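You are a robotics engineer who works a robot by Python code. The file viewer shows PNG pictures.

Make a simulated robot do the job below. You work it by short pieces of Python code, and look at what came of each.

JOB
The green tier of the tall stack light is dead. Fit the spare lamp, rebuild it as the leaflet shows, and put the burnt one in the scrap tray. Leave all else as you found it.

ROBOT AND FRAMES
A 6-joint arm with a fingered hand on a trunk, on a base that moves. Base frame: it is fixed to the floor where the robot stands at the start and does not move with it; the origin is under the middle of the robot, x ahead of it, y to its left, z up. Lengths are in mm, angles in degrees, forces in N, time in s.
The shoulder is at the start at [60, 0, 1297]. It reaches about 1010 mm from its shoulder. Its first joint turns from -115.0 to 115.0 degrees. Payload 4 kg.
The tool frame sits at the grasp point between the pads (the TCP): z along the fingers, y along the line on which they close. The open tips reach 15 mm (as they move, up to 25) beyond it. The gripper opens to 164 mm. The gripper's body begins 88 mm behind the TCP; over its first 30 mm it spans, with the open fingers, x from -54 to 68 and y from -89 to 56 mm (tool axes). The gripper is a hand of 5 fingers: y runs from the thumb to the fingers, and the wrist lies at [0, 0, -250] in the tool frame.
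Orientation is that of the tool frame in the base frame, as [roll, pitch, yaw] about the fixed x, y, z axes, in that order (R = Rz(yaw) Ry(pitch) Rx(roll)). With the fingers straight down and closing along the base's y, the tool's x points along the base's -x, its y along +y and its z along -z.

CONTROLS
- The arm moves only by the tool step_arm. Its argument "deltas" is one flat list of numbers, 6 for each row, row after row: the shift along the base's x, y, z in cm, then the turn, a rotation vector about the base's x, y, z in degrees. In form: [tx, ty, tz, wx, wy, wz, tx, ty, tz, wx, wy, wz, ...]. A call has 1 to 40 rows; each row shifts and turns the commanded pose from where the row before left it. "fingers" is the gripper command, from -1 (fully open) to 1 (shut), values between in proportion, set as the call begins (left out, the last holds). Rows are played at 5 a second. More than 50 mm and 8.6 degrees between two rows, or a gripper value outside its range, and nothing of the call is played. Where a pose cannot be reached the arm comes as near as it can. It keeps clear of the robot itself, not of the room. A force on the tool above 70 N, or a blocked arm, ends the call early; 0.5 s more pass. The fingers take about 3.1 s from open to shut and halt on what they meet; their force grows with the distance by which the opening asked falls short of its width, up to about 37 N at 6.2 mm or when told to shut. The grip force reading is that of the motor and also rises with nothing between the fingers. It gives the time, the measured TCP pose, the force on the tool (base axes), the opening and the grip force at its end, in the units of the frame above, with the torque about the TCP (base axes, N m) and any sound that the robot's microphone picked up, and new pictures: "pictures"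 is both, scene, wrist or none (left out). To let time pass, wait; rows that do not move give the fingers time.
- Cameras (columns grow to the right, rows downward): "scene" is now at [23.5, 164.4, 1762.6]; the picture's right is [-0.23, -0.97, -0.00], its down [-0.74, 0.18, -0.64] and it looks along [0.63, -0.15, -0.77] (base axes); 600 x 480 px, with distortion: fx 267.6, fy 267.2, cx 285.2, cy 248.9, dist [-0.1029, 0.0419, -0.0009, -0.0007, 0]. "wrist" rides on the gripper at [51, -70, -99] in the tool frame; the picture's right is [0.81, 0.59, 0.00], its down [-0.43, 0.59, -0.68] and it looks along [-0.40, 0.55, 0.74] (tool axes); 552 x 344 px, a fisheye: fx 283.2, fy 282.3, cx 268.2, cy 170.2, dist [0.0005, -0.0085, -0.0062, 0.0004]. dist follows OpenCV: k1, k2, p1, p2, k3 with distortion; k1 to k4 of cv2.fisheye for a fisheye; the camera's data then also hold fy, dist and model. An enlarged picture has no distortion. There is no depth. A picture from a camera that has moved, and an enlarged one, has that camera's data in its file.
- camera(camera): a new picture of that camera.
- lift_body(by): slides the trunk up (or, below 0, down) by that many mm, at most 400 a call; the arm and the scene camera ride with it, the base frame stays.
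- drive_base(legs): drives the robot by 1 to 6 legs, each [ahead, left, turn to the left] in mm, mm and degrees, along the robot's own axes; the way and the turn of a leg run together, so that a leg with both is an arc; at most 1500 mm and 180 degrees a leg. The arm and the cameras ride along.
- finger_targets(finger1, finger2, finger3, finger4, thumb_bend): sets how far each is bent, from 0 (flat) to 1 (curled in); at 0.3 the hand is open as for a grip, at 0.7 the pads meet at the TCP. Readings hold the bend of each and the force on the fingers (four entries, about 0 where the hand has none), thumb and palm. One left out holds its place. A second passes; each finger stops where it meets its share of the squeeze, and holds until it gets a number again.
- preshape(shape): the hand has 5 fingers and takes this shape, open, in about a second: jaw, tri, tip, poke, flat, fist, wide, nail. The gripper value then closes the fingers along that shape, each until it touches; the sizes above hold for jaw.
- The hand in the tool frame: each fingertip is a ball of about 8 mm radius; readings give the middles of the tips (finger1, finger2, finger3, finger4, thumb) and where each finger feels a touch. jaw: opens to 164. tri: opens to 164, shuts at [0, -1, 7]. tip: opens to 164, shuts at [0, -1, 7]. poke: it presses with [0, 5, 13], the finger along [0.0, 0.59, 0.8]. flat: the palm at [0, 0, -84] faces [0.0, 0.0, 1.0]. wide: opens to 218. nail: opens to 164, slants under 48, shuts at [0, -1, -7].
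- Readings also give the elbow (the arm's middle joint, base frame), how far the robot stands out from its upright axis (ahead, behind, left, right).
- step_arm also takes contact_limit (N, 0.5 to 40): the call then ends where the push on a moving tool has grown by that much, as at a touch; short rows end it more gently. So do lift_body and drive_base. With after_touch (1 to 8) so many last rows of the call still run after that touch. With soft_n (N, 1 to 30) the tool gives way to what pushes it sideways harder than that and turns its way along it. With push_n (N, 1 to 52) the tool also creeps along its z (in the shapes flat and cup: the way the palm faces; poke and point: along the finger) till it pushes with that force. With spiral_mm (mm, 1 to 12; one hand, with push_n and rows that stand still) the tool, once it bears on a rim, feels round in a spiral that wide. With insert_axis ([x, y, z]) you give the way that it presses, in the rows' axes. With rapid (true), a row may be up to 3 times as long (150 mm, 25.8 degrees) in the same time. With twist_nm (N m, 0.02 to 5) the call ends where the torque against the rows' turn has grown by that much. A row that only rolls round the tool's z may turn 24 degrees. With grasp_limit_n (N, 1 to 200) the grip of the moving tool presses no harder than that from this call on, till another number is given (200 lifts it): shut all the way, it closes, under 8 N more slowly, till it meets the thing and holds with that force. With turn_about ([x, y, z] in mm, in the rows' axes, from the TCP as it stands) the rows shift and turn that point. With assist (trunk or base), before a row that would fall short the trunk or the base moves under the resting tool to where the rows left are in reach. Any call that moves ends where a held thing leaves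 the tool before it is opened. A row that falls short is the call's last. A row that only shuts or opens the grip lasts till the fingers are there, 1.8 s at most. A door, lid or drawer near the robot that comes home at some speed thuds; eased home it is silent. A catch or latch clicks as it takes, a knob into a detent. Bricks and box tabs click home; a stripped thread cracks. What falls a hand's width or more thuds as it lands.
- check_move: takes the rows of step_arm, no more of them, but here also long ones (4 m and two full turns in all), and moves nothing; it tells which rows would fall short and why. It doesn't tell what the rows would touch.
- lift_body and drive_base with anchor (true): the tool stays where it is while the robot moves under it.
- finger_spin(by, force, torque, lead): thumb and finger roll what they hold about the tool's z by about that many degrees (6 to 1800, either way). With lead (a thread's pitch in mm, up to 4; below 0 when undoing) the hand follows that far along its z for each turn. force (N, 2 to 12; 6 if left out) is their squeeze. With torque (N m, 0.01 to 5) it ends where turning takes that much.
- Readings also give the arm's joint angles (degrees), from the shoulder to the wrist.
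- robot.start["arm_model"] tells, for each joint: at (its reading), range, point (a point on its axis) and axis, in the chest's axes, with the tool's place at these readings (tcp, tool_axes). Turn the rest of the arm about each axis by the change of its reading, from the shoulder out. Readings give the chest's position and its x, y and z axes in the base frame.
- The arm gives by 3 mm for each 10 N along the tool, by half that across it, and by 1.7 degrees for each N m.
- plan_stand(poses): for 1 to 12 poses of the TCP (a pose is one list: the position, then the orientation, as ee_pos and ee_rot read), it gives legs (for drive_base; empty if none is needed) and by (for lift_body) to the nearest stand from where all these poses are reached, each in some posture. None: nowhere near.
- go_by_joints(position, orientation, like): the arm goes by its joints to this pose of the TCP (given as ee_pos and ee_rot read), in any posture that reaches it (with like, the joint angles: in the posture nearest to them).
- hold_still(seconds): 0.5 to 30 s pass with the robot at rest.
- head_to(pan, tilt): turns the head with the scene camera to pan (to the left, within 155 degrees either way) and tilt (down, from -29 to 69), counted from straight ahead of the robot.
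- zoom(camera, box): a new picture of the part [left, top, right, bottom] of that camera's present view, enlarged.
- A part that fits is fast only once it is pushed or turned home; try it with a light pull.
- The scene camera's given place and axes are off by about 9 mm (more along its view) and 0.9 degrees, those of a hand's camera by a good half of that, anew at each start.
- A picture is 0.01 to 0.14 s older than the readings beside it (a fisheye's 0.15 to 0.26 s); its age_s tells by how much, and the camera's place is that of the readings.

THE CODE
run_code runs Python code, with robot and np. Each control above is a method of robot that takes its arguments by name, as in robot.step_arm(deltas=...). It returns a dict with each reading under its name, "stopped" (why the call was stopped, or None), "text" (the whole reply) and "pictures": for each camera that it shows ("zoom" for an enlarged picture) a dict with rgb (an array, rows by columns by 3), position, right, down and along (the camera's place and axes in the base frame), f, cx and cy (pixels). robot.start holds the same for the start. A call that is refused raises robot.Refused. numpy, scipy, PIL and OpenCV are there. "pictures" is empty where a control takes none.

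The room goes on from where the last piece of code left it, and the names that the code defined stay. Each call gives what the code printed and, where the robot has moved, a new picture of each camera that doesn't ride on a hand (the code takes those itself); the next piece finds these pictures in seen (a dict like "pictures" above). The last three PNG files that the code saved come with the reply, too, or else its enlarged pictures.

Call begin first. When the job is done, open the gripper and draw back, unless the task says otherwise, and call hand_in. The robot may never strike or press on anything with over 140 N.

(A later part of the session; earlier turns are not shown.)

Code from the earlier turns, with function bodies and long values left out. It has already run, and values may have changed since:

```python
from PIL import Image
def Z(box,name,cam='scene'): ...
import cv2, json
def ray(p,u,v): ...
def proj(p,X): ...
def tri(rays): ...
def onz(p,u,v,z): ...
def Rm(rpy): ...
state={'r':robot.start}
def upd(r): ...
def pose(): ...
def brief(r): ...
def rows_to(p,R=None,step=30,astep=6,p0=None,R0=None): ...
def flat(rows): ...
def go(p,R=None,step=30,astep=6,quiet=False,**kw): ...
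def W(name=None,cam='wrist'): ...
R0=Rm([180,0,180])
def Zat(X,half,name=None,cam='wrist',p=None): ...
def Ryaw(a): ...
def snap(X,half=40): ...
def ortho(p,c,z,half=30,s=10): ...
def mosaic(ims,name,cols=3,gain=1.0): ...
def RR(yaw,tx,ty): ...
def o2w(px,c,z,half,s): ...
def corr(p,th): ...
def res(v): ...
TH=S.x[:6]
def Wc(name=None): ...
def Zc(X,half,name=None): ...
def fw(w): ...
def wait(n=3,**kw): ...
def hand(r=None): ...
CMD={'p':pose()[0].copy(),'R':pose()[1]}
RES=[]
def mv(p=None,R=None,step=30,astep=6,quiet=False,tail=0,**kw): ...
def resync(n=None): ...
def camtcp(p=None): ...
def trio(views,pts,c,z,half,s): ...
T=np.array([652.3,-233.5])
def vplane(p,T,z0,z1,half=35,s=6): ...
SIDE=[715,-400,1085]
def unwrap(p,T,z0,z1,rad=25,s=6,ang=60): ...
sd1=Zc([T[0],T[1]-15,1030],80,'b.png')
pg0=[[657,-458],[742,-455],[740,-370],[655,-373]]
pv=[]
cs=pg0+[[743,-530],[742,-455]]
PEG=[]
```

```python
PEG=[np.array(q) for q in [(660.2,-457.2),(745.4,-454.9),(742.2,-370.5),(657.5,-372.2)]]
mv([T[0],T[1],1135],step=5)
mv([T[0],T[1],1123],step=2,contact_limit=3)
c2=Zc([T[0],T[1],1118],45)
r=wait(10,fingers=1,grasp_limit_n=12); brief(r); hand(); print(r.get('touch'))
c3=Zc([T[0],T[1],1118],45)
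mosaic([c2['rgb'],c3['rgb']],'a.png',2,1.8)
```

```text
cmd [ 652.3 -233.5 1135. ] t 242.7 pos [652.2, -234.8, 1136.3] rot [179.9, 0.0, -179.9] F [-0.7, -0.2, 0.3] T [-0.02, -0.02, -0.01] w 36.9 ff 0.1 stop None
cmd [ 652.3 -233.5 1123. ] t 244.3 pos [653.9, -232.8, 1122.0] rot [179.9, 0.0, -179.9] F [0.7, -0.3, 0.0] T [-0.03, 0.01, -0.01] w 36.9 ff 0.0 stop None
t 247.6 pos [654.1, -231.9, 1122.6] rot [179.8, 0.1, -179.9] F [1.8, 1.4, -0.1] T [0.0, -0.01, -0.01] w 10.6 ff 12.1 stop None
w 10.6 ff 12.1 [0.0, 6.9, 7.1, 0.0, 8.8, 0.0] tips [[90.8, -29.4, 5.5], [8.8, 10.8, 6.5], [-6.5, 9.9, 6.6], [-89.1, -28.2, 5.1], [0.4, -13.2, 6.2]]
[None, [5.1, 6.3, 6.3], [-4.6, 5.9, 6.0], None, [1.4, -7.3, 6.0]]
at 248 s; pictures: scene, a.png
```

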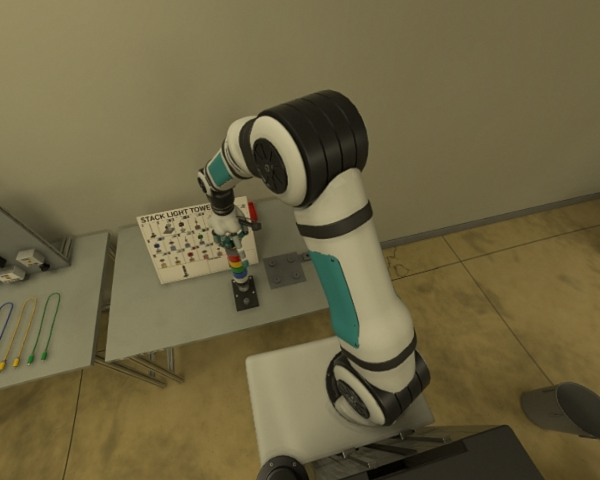

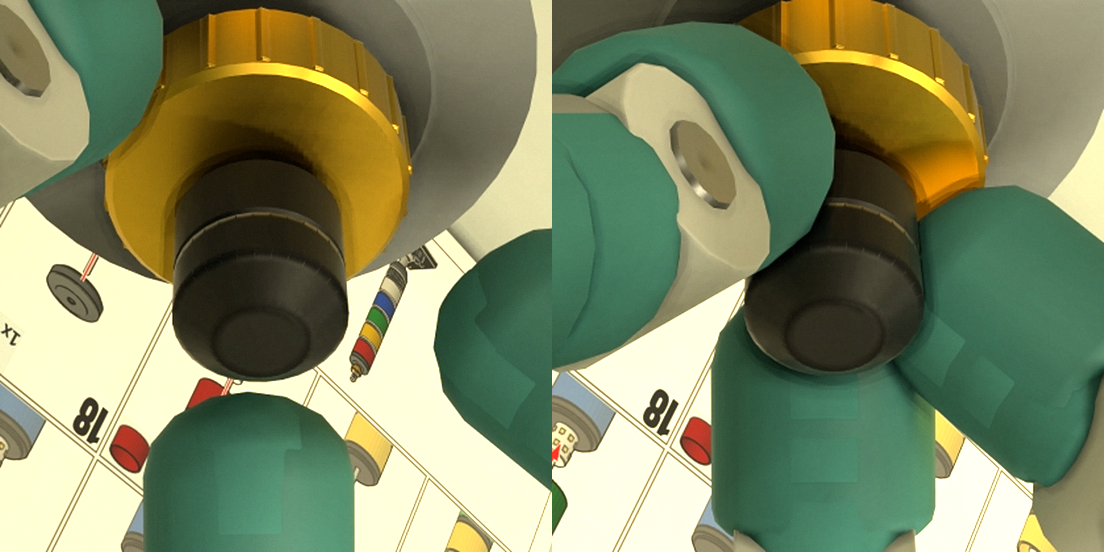

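```python
def ZF(half=45,cu=272,cv=155):
    r=robot.zoom(camera='wrist',box=[cu-half,cv-half,cu+half,cv+half]); return corr(r['pictures']['zoom'],TH)
ims=[ZF()['rgb']]
for z in [1124.5,1126,1128]:
    r=mv([T[0],T[1],z],step=0.5,contact_limit=8,tail=2); ims.append(ZF()['rgb'])
    if r['stopped'] or r['wrist_force'][2]<-9: break
hand()
mosaic(ims,'a.png',4,1.8)
```

```text
cmd [ 652.3 -233.5 1124.5] t 248.8 pos [653.2, -233.1, 1124.0] rot [179.9, 0.0, -179.9] F [1.6, 3.1, -2.1] T [0.06, -0.01, 0.01] w 10.6 ff 11.6 stop None
cmd [ 652.3 -233.5 1126. ] t 250.0 pos [652.9, -233.2, 1124.5] rot [179.9, 0.0, -179.9] F [2.4, 3.2, -4.4] T [0.01, -0.03, 0.02] w 10.5 ff 11.6 stop None
SOUND heard: pop
cmd [ 652.3 -233.5 1128. ] t 251.6 pos [653.2, -233.3, 1128.0] rot [179.8, 0.1, -179.9] F [2.1, 3.0, -0.2] T [0.01, -0.01, 0.01] w 10.6 ff 12.1 stop None
w 10.6 ff 12.1 [0.0, 7.3, 6.9, 0.0, 9.3, 0.0] tips [[89.8, -29.1, 5.4], [7.4, 11.1, 6.9], [-6.4, 8.3, 6.9], [-89.1, -28.2, 5.1], [0.4, -13.2, 6.2]]
at 252 s; pictures: scene
```

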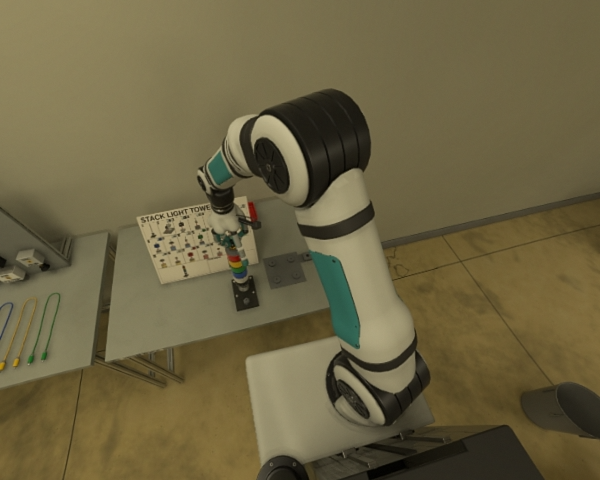

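```python
ims=[]
for z in [1131,1134,1137,1140,1145,1160]:
    r=mv([T[0]+0.2,T[1]+0.3,z],step=2,tail=2); ims.append(ZF(50,272,135)['rgb'])
hand()
mosaic(ims,'m1.png',3,1.8)
```

```text
cmd [ 652.5 -233.2 1131. ] t 252.5 pos [653.0, -233.4, 1131.1] rot [179.9, 0.0, -179.9] F [0.7, 0.9, -0.5] T [-0.03, -0.02, 0.0] w 10.0 ff 7.9 stop None
cmd [ 652.5 -233.2 1134. ] t 253.4 pos [653.0, -233.2, 1133.5] rot [179.9, 0.0, -179.9] F [-0.3, -0.5, -0.2] T [0.02, 0.0, -0.02] w 9.9 ff 8.5 stop None
cmd [ 652.5 -233.2 1137. ] t 254.6 pos [652.0, -233.4, 1138.5] rot [179.9, 0.0, -179.9] F [-0.1, 0.5, -0.4] T [-0.02, -0.02, -0.01] w 12.2 ff 8.5 stop None
cmd [ 652.5 -233.2 1140. ] t 255.5 pos [652.4, -232.8, 1139.6] rot [179.9, 0.0, -179.9] F [0.3, -0.8, 0.4] T [-0.03, 0.05, -0.01] w 12.5 ff 8.2 stop None
cmd [ 652.5 -233.2 1145. ] t 256.6 pos [653.1, -232.9, 1145.1] rot [179.9, 0.0, -179.9] F [0.7, -0.7, -0.3] T [-0.01, -0.02, 0.03] w 12.1 ff 8.3 stop None
cmd [ 652.5 -233.2 1160. ] t 258.7 pos [652.6, -233.8, 1161.5] rot [179.9, 0.0, -179.9] F [-0.4, -0.4, -0.5] T [0.04, -0.03, -0.04] w 12.0 ff 8.7 stop None
w 12.0 ff 8.7 [0.0, 5.2, 3.6, 0.0, 7.5, 0.0] tips [[89.8, -29.1, 5.4], [7.8, 9.9, 7.5], [-6.9, 9.5, 6.6], [-89.1, -28.2, 5.1], [-0.7, -13.7, 6.0]]
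at 259 s; pictures: scene, m1.png
```

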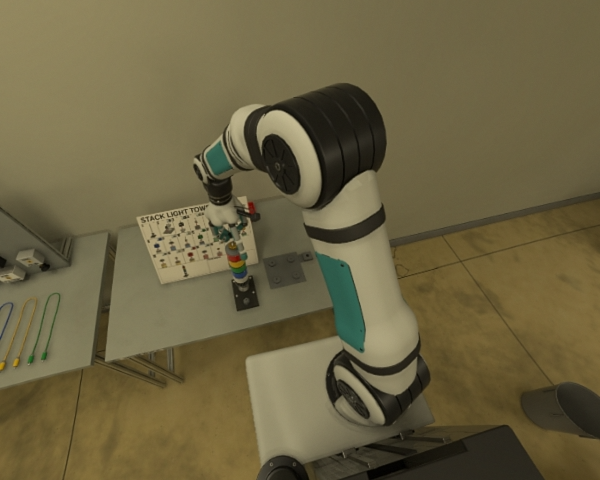

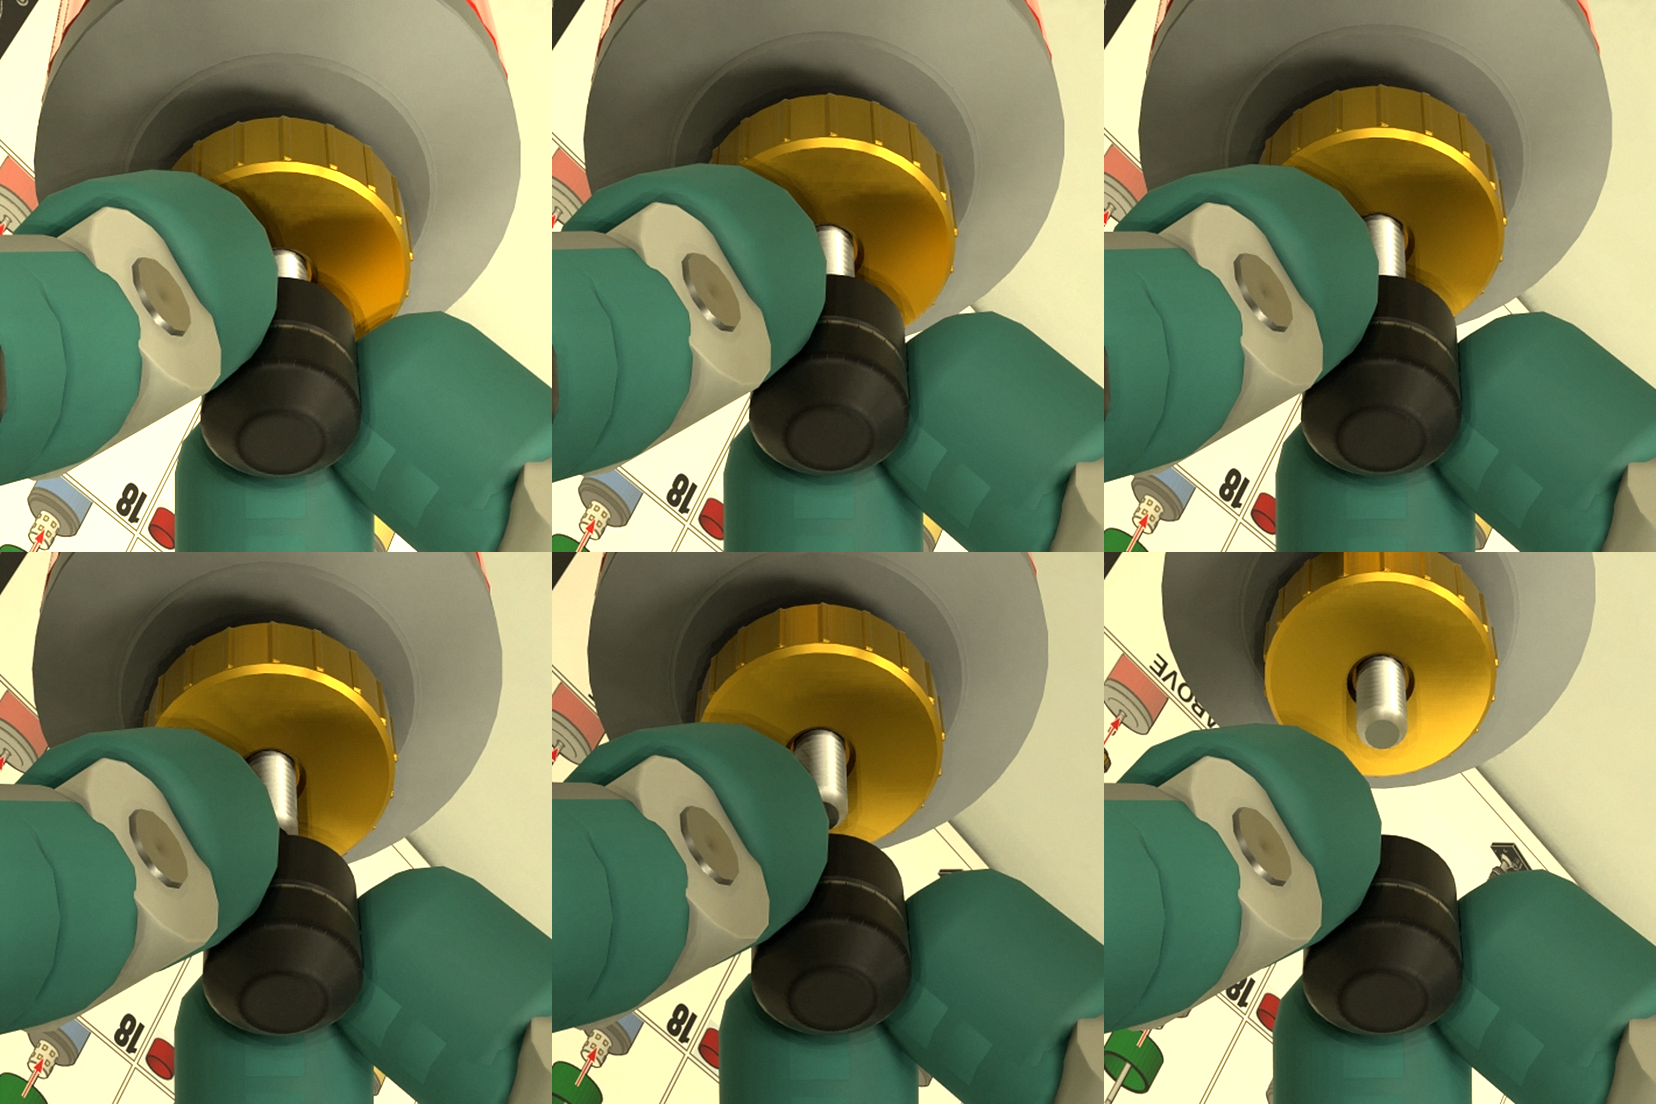

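```python
LOC={'cap':np.array([665,-565.]),'spare':np.array([690,-700.])}
HI=1170
def travel(xy,z,hi=HI,via=None,**kw):
    c=CMD['p']
    if c[2]<hi-1: mv([c[0],c[1],hi],quiet=True)
    mv([xy[0],xy[1],hi],quiet=True,**kw)
    return mv([xy[0],xy[1],z],tail=1)
rod0=Zc([T[0],T[1],1115],30)
travel(LOC['cap'],830)
mv([*LOC['cap'],812],step=0.7,contact_limit=1.5); hand()
ims=[ZF()['rgb']]
Image.fromarray(ims[0]).save('m2.png')
```

```text
cmd [ 665. -565.  830.] t 266.4 pos [664.5, -566.2, 831.2] rot [179.8, 0.1, -179.9] F [0.2, -0.2, 0.2] T [-0.03, 0.02, -0.03] w 11.4 ff 11.2 stop None
!! stopped in row 24: the force on the tool changed by as much as was asked; the commanded pose now lies on the row's line, as far along as the tool got []
cmd [ 665.  -565.   816.4] t 271.6 pos [664.7, -565.5, 816.4] rot [179.8, 0.1, -179.9] F [0.0, -0.1, 0.6] T [-0.02, -0.01, 0.01] w 10.8 ff 11.1 stop stopped in row 24: the force on the tool changed by as much as was asked; the commanded pose now lies on the row's line, as far along as the tool got
w 10.8 ff 11.1 [0.0, 8.1, 4.5, 0.0, 11.0, 0.1] tips [[89.8, -29.1, 5.4], [6.5, 10.1, 7.2], [-5.9, 8.8, 7.2], [-89.1, -28.2, 5.1], [-0.2, -13.1, 6.2]]
at 272 s; pictures: scene, m2.png
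```

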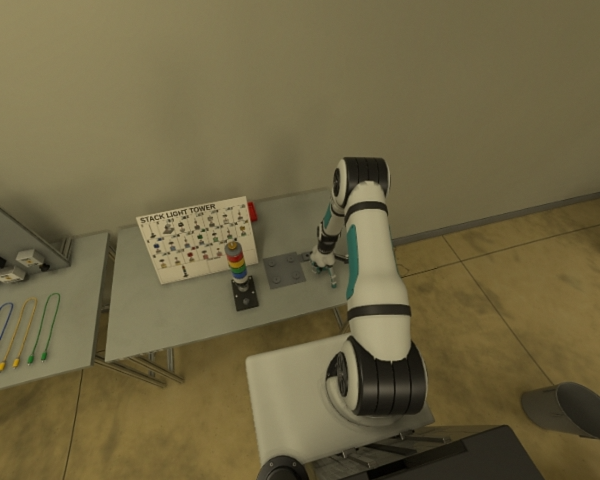

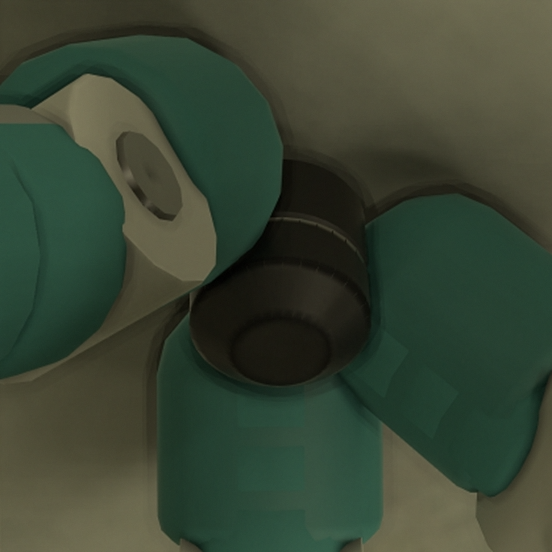

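```python
r=wait(6,fingers=fw(34)); hand()
ims=[ZF()['rgb']]
mv([*LOC['cap'],850],step=5,tail=1)
ims.append(ZF(45,272,125)['rgb'])
mosaic(ims,'m1.png',2,1.8)
travel(T,1150,fingers=fw(50))
n0=Zc([T[0],T[1],1108],40,'m2.png')
```

```text
w 34.7 ff 0.0 [0.0, 0.1, 0.0, 0.0, 0.0, 0.0] tips [[113.5, -36.0, -11.7], [13.3, 20.0, 5.3], [-15.0, 20.0, 5.8], [-113.1, -36.5, -8.9], [0.4, -25.5, 6.1]]
cmd [ 665. -565.  850.] t 275.7 pos [665.3, -567.9, 850.0] rot [179.8, 0.2, -179.9] F [0.4, 0.1, 0.1] T [0.01, 0.01, 0.01] w 34.3 ff 0.0 stop None
cmd [ 652.3 -233.5 1150. ] t 282.1 pos [652.0, -234.4, 1148.4] rot [179.9, 0.1, -179.9] F [-0.4, 0.4, 0.0] T [-0.01, 0.02, 0.01] w 49.6 ff 0.1 stop None
at 282 s; pictures: scene, m1.png, m2.png
```

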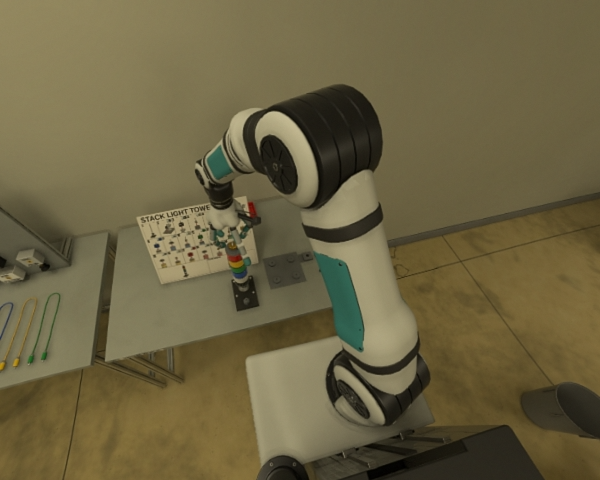

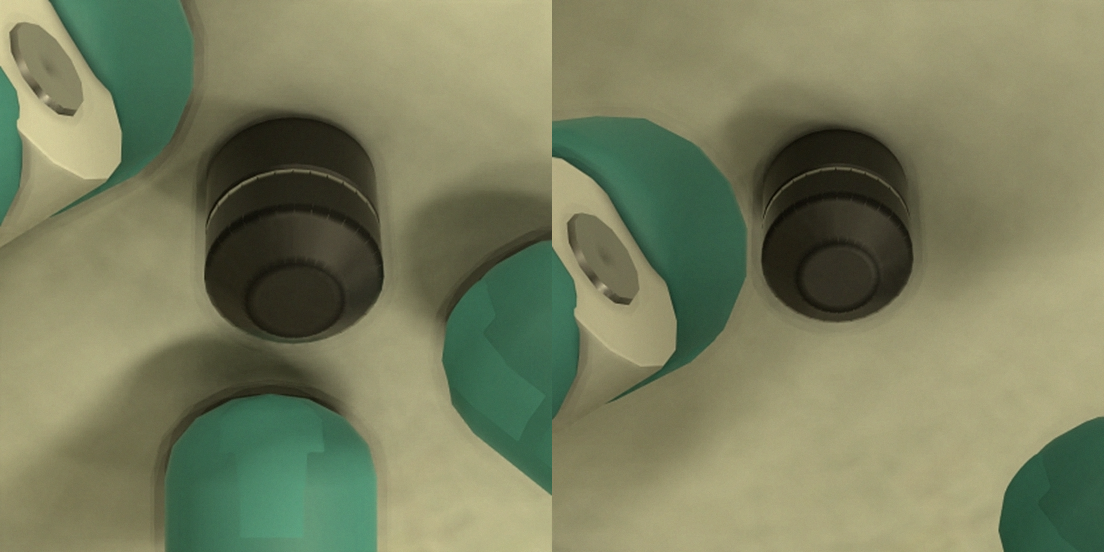

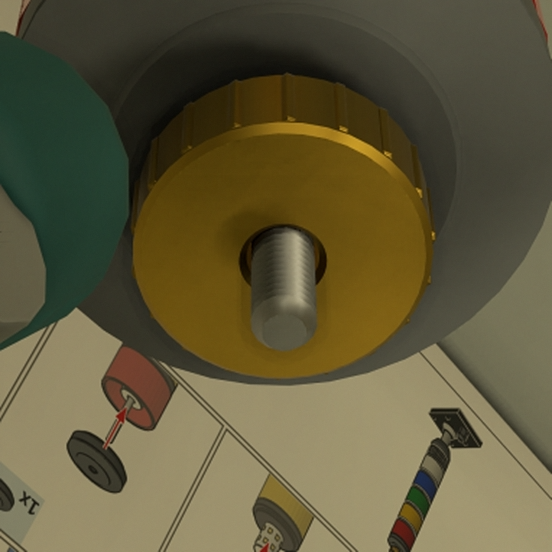

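```python
T=np.array([652.5,-233.2])
mv([*T,1120],step=5,fingers=fw(44))
mv([*T,1107.5],step=2,contact_limit=3,tail=1)
ims=[ZF(55)['rgb']]
r=upd(robot.finger_spin(by=-360,force=8,lead=-1)); print(r['text'])
ims.append(ZF(55)['rgb'])
mosaic(ims,'m1.png',2,1.6)
```

```text
cmd [ 652.5 -233.2 1120. ] t 284.0 pos [651.8, -234.7, 1118.6] rot [179.9, 0.2, -179.9] F [0.7, -0.6, -0.4] T [-0.02, 0.0, 0.0] w 43.6 ff 0.1 stop None
cmd [ 652.5 -233.2 1107.5] t 286.4 pos [652.1, -234.2, 1106.7] rot [179.9, 0.1, -179.9] F [-0.9, 0.1, -0.1] T [0.0, 0.0, 0.0] w 43.6 ff 0.0 stop None
time: 320.0
ee_pos: [650.2, -233.1, 1107.6]
ee_rot: [179.7, -0.1, 179.8]
wrist_force: [-0.3, 0.5, 0.9]
mean force: [0.27, -0.03, -0.19]
torque: [-0.01, -0.06, -0.03]
gripper_width: 32.7
finger_force: 0.0
shape: tip
bend: [0.0, 0.62, 0.62, 0.0, 0.62]
finger forces: [0.1, 0.0, 0.0, 0.1, 0.1, 0.1]
fingertips: [[112.1, -35.6, -8.9], [14.2, 20.3, 7.3], [-14.2, 19.9, 6.5], [-111.7, -36.5, -9.8], [-0.4, -24.3, 7.4]]
joint angles: [-23.4, 32.3, 0.0, 103.7, 0.5, 43.8, -66.8]
elbow: [365.0, -361.1, 1626.3]
trunk travel left (down, up): [-874.0, 116.0]
robot x, y, heading: [101.6, -447.0, -0.1]
stands out: [673.0, 332.0, 308.0, 308.0]
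chest position: [106.0, -445.9, 1346.1]
chest axes: [[1.0, 0.0001, -0.0015], [-0.0001, 1.0, -0.0016], [0.0015, 0.0016, 1.0]]
head pan, tilt: [-13.0, 55.0]
fingers rolled: -360.0
strokes: 3
at 320 s; pictures: scene, m1.png
```

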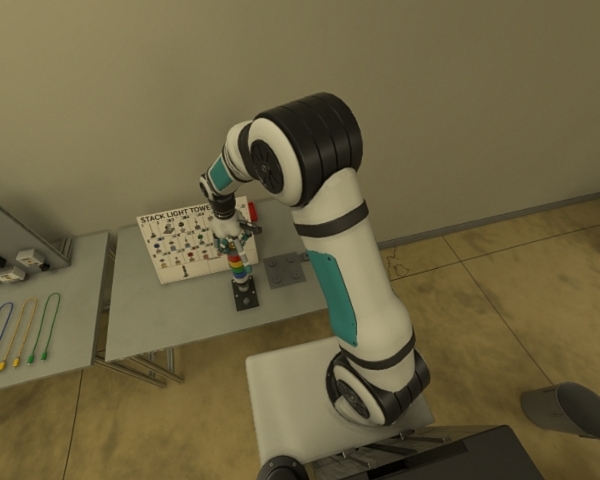

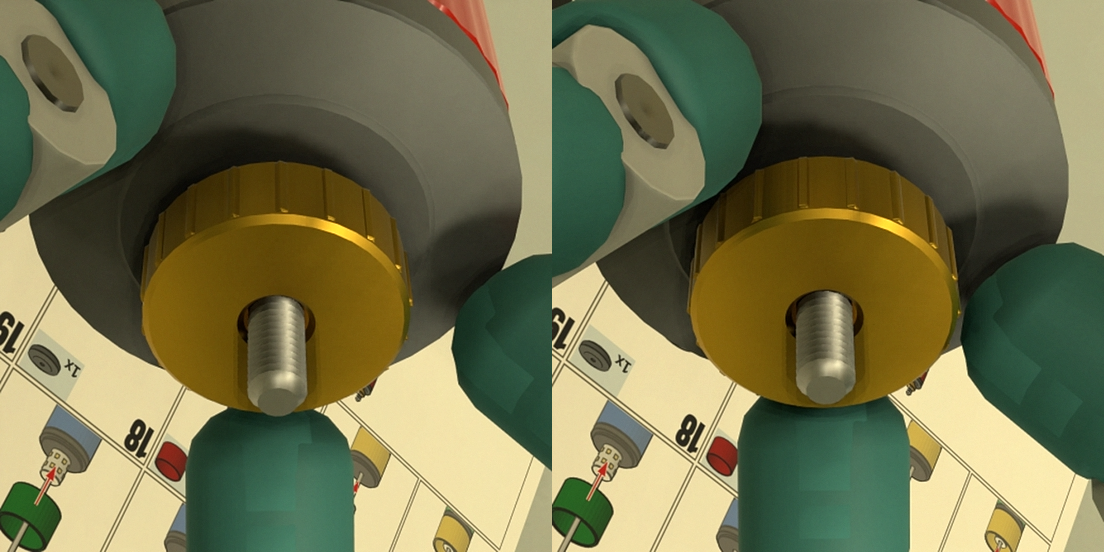

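```python
import time
t0=time.time()
def spin(**kw):
    r=upd(robot.finger_spin(**kw)); brief(r)
    L=r['text'].split('\n'); i=[k for k,l in enumerate(L) if l.startswith('head pan')][0]; print(L[i+1:], [l for l in L if 'heard' in l]); return r
r=spin(by=-1800,force=8,lead=-1)
ims.append(ZF(55)['rgb'])
mosaic(ims,'m1.png',3,1.6); print(time.time()-t0)
```

```text
t 394.8 pos [652.4, -233.4, 1110.9] rot [179.6, -0.7, -99.9] F [-0.7, -0.6, 0.3] T [0.0, 0.02, 0.03] w 31.8 ff 0.0 stop None
['fingers rolled: -980.0', 'strokes: 6'] []
130.17775416374207
at 395 s; pictures: scene, m1.png
```

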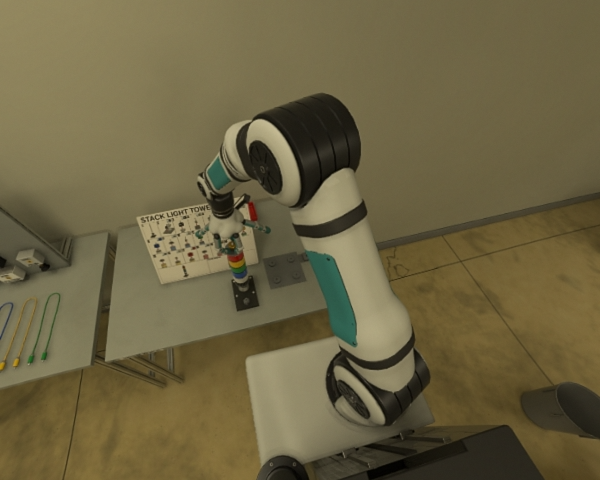

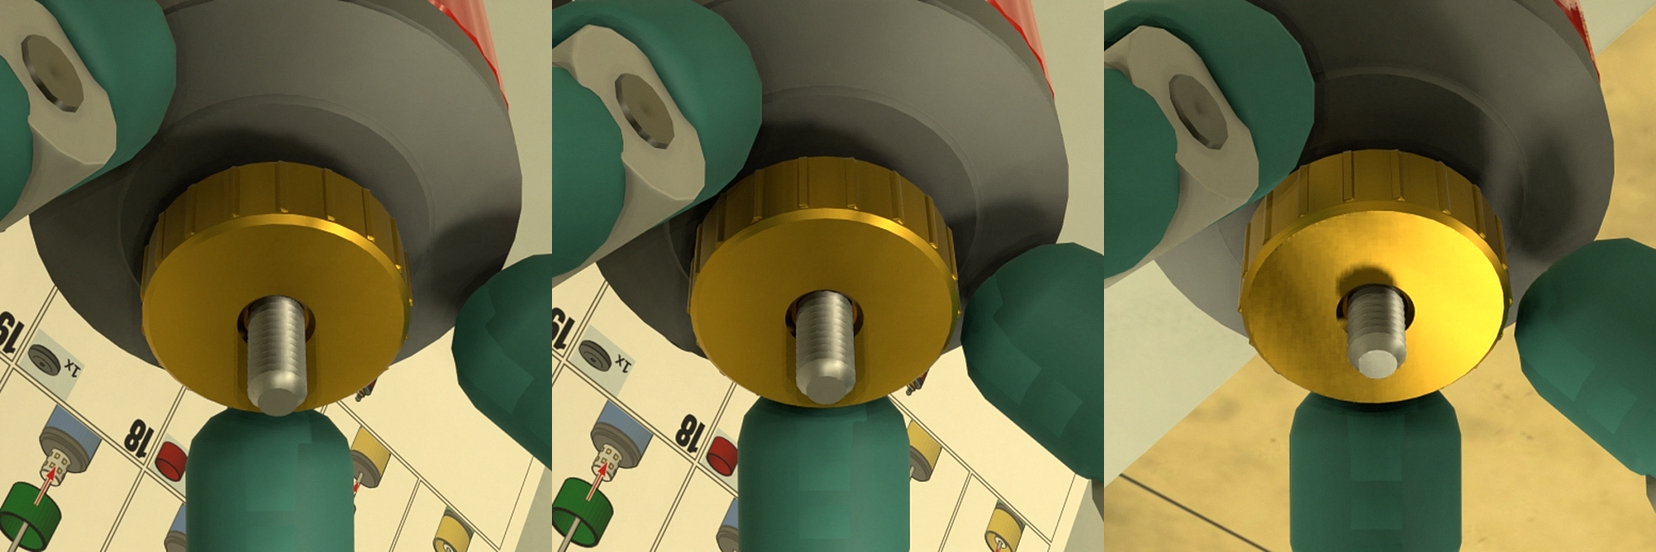

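```python
ims=[]; turned=-1340
for k in range(2):
    r=spin(by=-1080,force=8,lead=-1); turned+=r.get('fingers rolled',0)
    ims.append(ZF(55)['rgb'])
    if r['stopped']: break
print(turned, r['joint angles'])
mosaic(ims,'m1.png',3,1.6)
```

```text
t 438.6 pos [652.1, -232.6, 1114.9] rot [179.8, -0.8, -100.3] F [0.5, 0.1, -1.2] T [-0.03, -0.02, 0.04] w 24.2 ff 7.4 stop it has come off its thread and is still held
['fingers rolled: -540.0', 'strokes: 4', 'stopped: it has come off its thread and is still held'] []
-1880.0 [-24.0, 32.0, 0.0, 102.9, -0.8, 45.6, -145.1]
at 439 s; pictures: scene, m1.png
```

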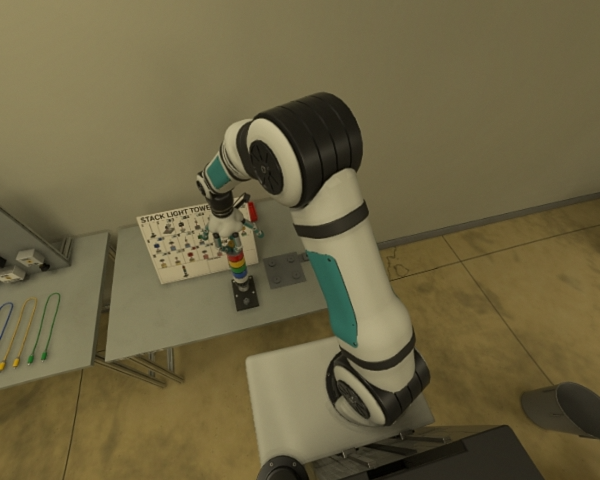

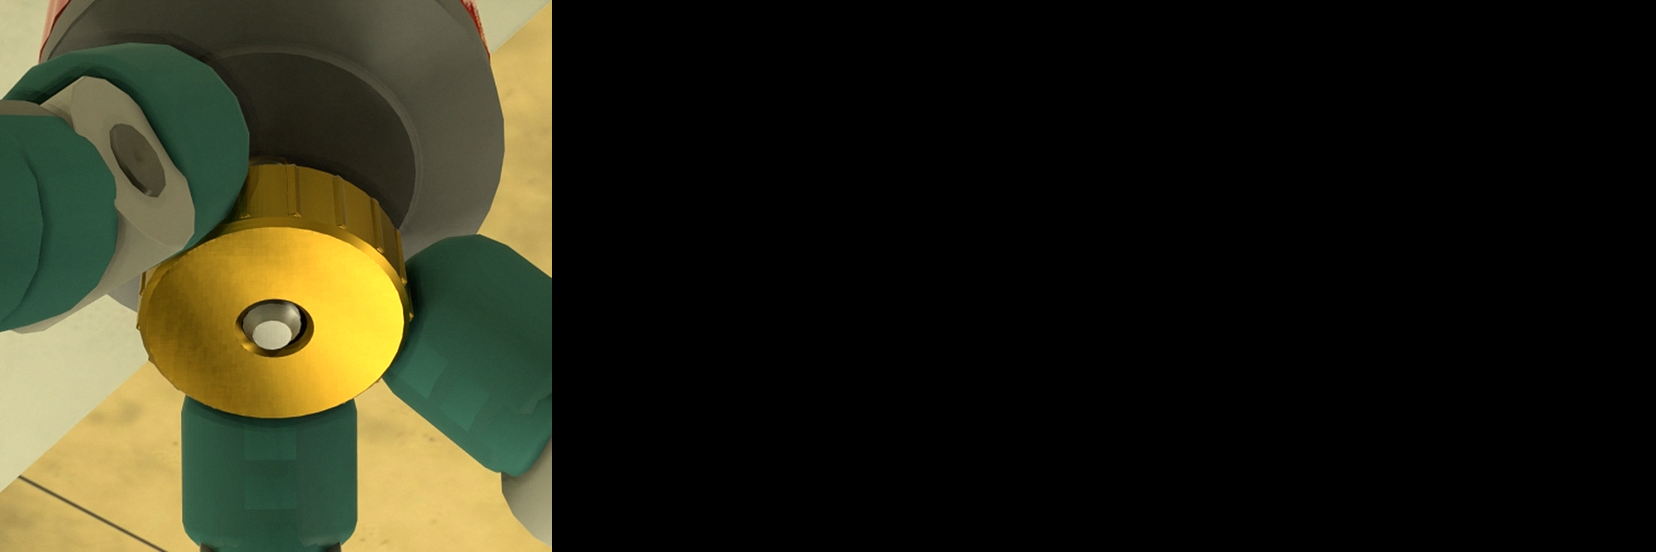

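```python
CMD['p'],CMD['R']=pose()[0].copy(),pose()[1]; RES.clear()
hand(); print(state['r'].get('touch'))
ims=[]
for dz in [4,4,4,4,10]:
    r=mv(CMD['p']+[0,0,dz],step=1.5,tail=1); ims.append(ZF(55)['rgb'])
mv([*T,1170],R0,tail=2,astep=8,quiet=True); RES.clear()
for q in [[0,-20],[0,0],[20,0],[0,0],[-20,0],[0,0],[0,20],[0,0]]:
    mv([*(T+q),1170],tail=2,quiet=True)
resync(); mv([*T,1170],R0,tail=2); hand()
ims.append(ZF(70,272,140)['rgb'])
mosaic(ims,'m1.png',3,1.6)
```

```text
w 24.2 ff 7.4 [0.0, 4.2, 4.4, 0.1, 7.6, 0.0] tips [[89.5, -29.1, 4.7], [10.9, 16.1, 6.0], [-12.0, 16.0, 6.4], [-89.1, -28.6, 4.4], [0.3, -19.2, 5.8]]
[None, [7.9, 10.6, 6.6], [-7.7, 11.0, 6.3], None, [-1.1, -13.1, 6.6]]
cmd [ 652.1 -232.6 1118.9] t 439.5 pos [652.0, -233.1, 1119.1] rot [179.8, -0.7, -100.3] F [0.3, 0.3, 0.3] T [0.0, 0.0, -0.01] w 23.6 ff 12.4 stop None
cmd [ 652.1 -232.6 1122.9] t 440.7 pos [652.3, -232.6, 1124.0] rot [179.8, -0.9, -100.4] F [0.3, 0.0, -0.9] T [-0.03, -0.02, 0.0] w 23.6 ff 12.1 stop None
cmd [ 652.1 -232.6 1126.9] t 441.5 pos [651.5, -232.7, 1127.5] rot [179.9, -0.9, -100.4] F [0.9, 0.9, 0.3] T [0.02, 0.02, -0.03] w 23.6 ff 12.0 stop None
cmd [ 652.1 -232.6 1130.9] t 442.4 pos [651.1, -233.5, 1130.6] rot [179.9, -0.9, -100.4] F [0.2, 0.7, -0.6] T [0.01, 0.03, -0.01] w 23.6 ff 11.7 stop None
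cmd [ 652.1 -232.6 1140.9] t 444.1 pos [651.9, -232.6, 1141.2] rot [179.9, -0.9, -100.4] F [0.4, -0.4, 0.7] T [0.04, -0.02, 0.01] w 23.5 ff 11.9 stop None
resync [-0.21 -0.81  0.7  -0.05 -0.05  0.06] 8
cmd [ 652.5 -233.2 1170. ] t 453.9 pos [652.1, -233.1, 1170.1] rot [-179.9, 0.1, -179.9] F [-0.3, 0.2, -0.8] T [0.02, 0.01, -0.04] w 23.5 ff 11.9 stop None
w 23.5 ff 11.9 [0.0, 6.4, 7.0, 0.1, 10.8, 0.0] tips [[89.5, -29.1, 4.7], [10.9, 16.1, 6.0], [-10.9, 15.9, 5.7], [-89.1, -28.6, 4.4], [0.3, -18.3, 6.1]]
at 454 s; pictures: scene, m1.png
```

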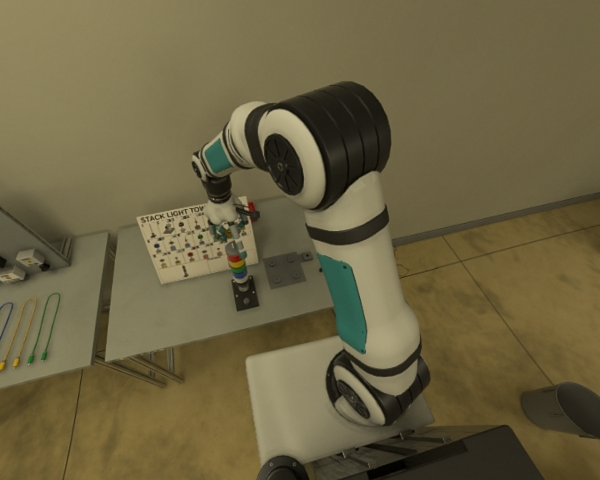

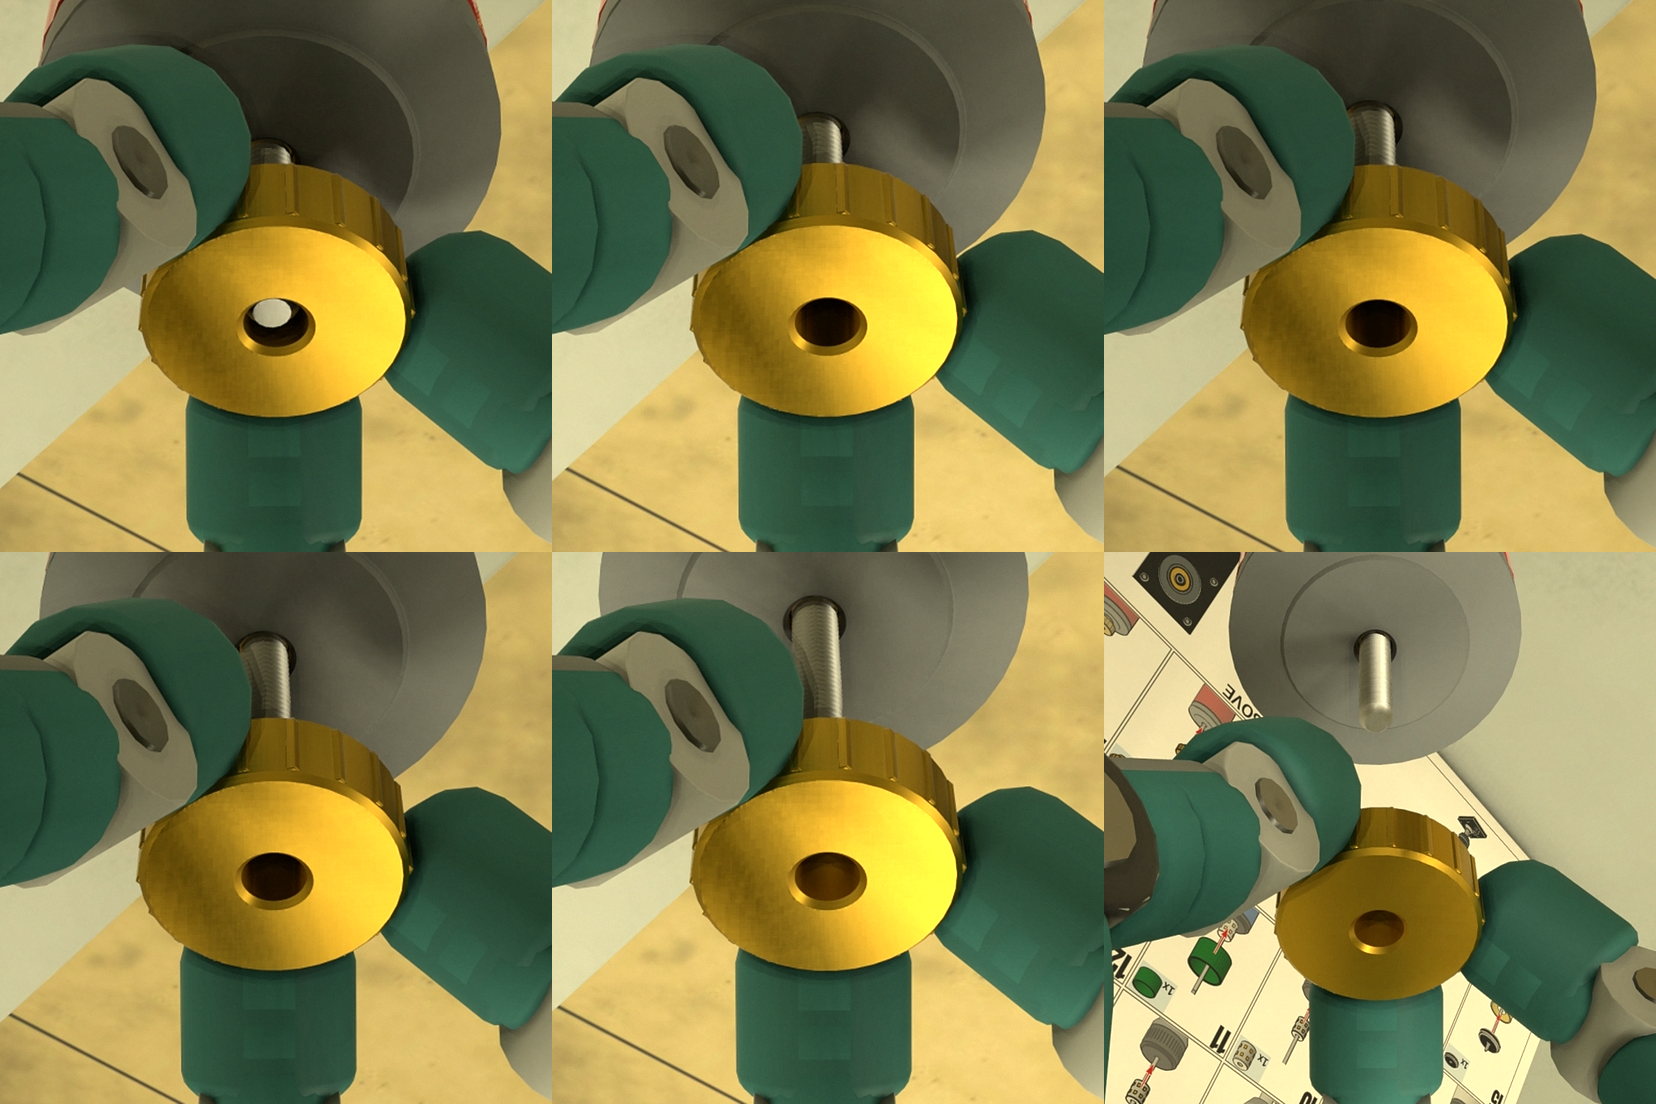

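```python
rod1=Zc([T[0],T[1],1105],35)
LOC['nut']=PEG[1]
travel(LOC['nut'],850)
ims=[ZF(55,272,140)['rgb']]
mv([*LOC['nut'],838],step=4)
mv([*LOC['nut'],820],step=0.7,contact_limit=2); hand()
ims.append(ZF(55)['rgb'])
mosaic(ims,'m1.png',2,1.6)
```

```text
cmd [ 745.4 -454.9  850. ] t 459.0 pos [744.5, -455.4, 849.1] rot [-179.9, 0.1, -179.9] F [0.0, -0.7, -0.7] T [0.05, 0.03, -0.01] w 23.6 ff 11.4 stop None
cmd [ 745.4 -454.9  838. ] t 459.9 pos [744.0, -455.6, 837.6] rot [-179.9, 0.1, -179.9] F [-1.0, -0.7, -0.7] T [0.01, -0.01, 0.02] w 23.6 ff 12.0 stop None
!! stopped in row 21: the force on the tool changed by as much as was asked; the commanded pose now lies on the row's line, as far along as the tool got []
cmd [ 745.4 -454.9  823.8] t 464.7 pos [743.7, -455.0, 823.8] rot [-179.9, 0.1, -179.9] F [-0.2, -0.4, 0.1] T [0.05, 0.0, -0.02] w 23.5 ff 11.8 stop stopped in row 21: the force on the tool changed by as much as was asked; the commanded pose now lies on the row's line, as far along as the tool got
w 23.5 ff 11.8 [0.1, 6.6, 7.1, 0.0, 11.0, 0.1] tips [[89.5, -29.1, 4.7], [10.9, 16.1, 6.0], [-10.9, 15.9, 5.7], [-89.1, -28.6, 4.4], [0.3, -18.3, 6.1]]
at 465 s; pictures: scene, m1.png
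```

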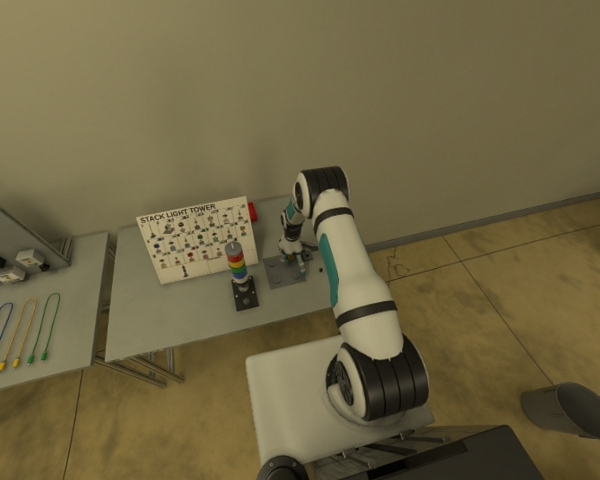

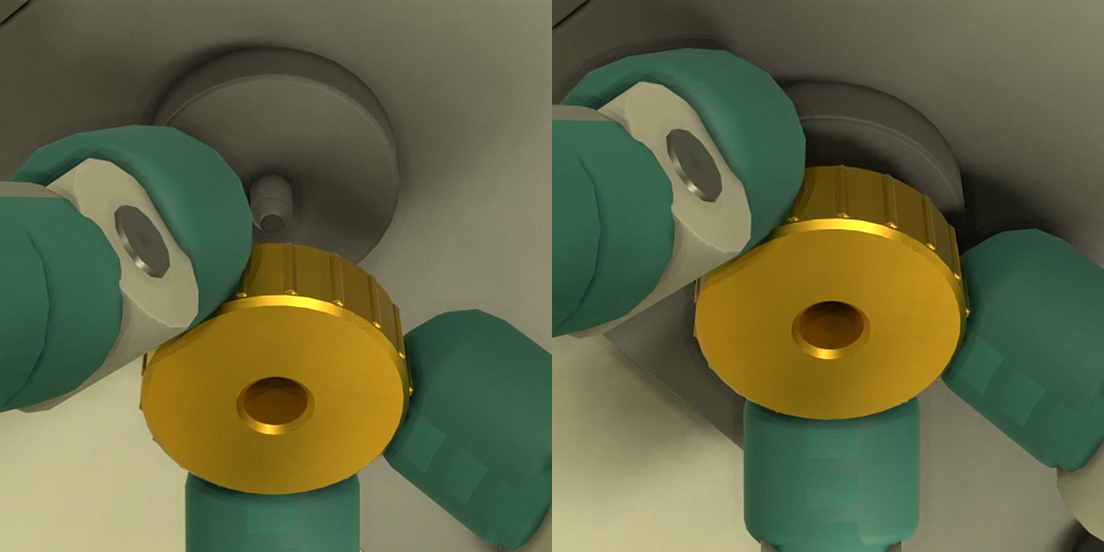

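```python
ZG={'nut':823.8,'cap':816.4,'spare':822.8}
r=wait(6,fingers=fw(46))
ims=[ZF(55)['rgb']]
mv([*LOC['nut'],860],step=6,tail=1)
ims.append(ZF(55,272,125)['rgb'])
mv([700,-450,1000],quiet=True); r=upd(robot.preshape(shape='jaw'))
travel(T,1140,fingers=fw(80))
lv=[]
for yaw in [0,-90,-180,-90,0]:
    mv([*T,1140],Ryaw(yaw),astep=8,tail=2,quiet=True); lv.append(Zc([*T,1098],55))
mosaic(ims,'m1.png',2,1.6)
mosaic([ortho(t,T,1100,35,7) for t in lv],'m2.png',3,1.6)
```

```text
cmd [ 745.4 -454.9  860. ] t 468.9 pos [743.9, -453.7, 860.5] rot [-179.9, 0.1, -179.9] F [-0.1, -0.8, -0.2] T [-0.03, 0.01, 0.02] w 48.6 ff 0.0 stop None
cmd [ 652.5 -233.2 1140. ] t 476.0 pos [652.8, -233.7, 1140.3] rot [-180.0, 0.1, -180.0] F [-0.1, -0.8, 0.2] T [0.03, -0.04, -0.02] w 79.8 ff 0.1 stop None
at 489 s; pictures: scene, m1.png, m2.png
```

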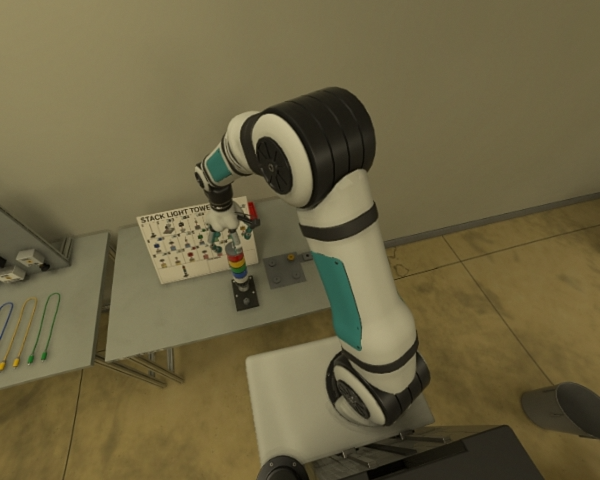

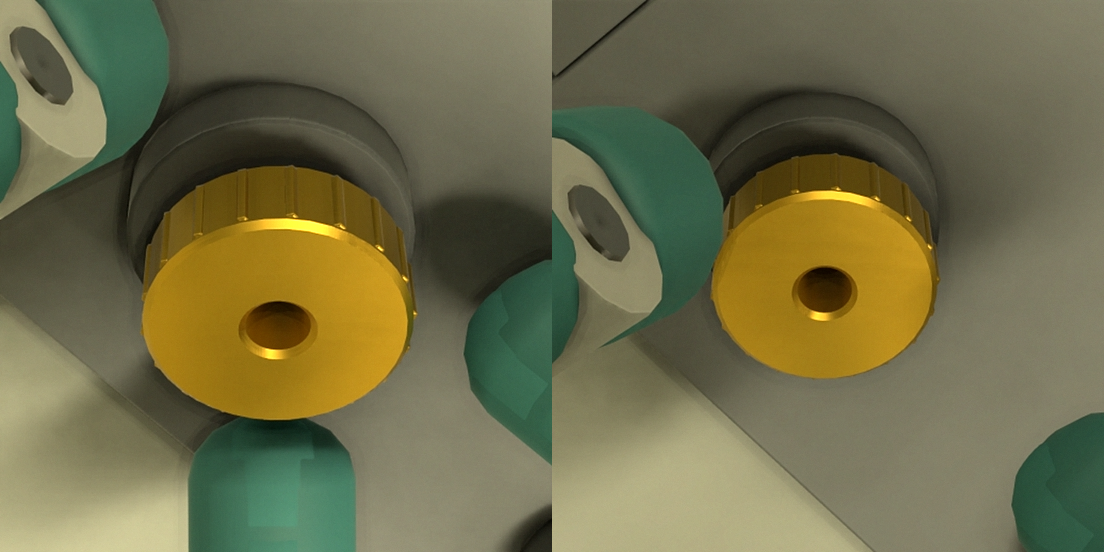

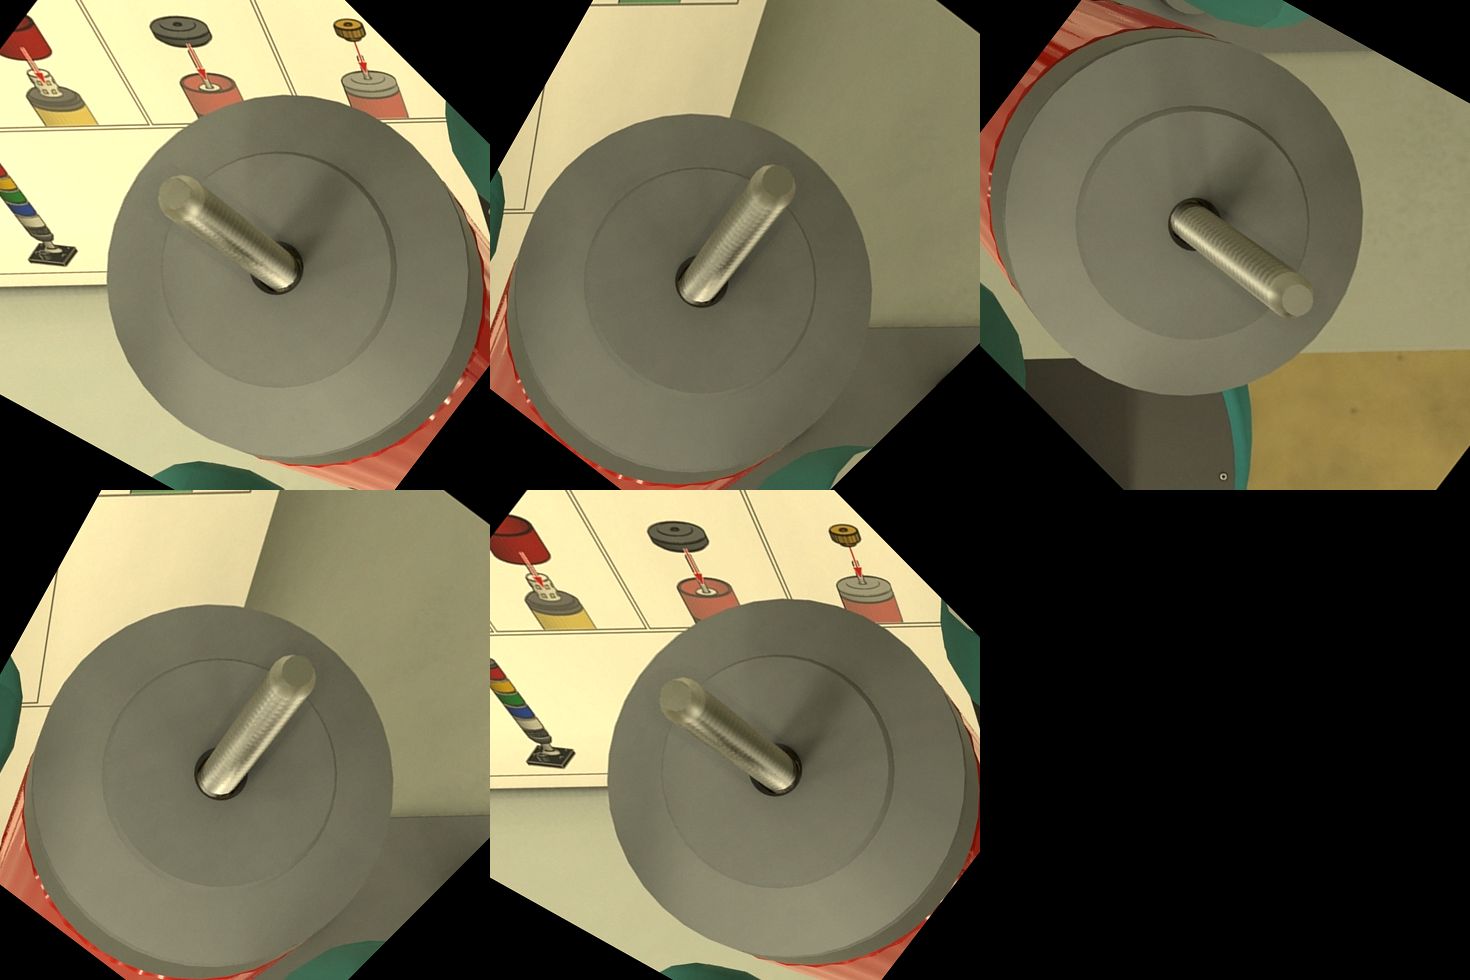

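```python
print('rod tip',trio(lv,[(176,193),(777,180),(1297,300),(296,671),(678,694)],T,1100,35,7))
print('lid hole',trio(lv,[(276,268),(701,281),(1195,224),(221,774),(776,770)],T,1100,35,7))
print('lid rim',trio(lv,[(288,276),(693,293),(1183,215),(213,784),(787,778)],T,1100,35,7))
# the lid's lower edge, from the first side view with a radius of 28
for rad in [27,28]:
    Image.fromarray(unwrap(sd1,T,930,1100,rad=rad)).save('u%d.png'%rad)
mosaic([unwrap(sd1,T,930,1100,rad=rad,ang=70) for rad in [27,28,29]],'m1.png',3)
```

```text
rod tip (array([ 652.18, -233.34, 1115.97]), array([0.83, 1.1 , 0.71, 0.18, 1.08]))
lid hole (array([ 651.98, -233.3 , 1089.82]), array([0.85, 1.16, 0.67, 0.3 , 1.1 ]))
lid rim (array([ 652.03, -233.34, 1086.16]), array([0.83, 1.07, 0.58, 0.3 , 1.06]))
at 489 s; pictures: u27.png, u28.png, m1.png
```

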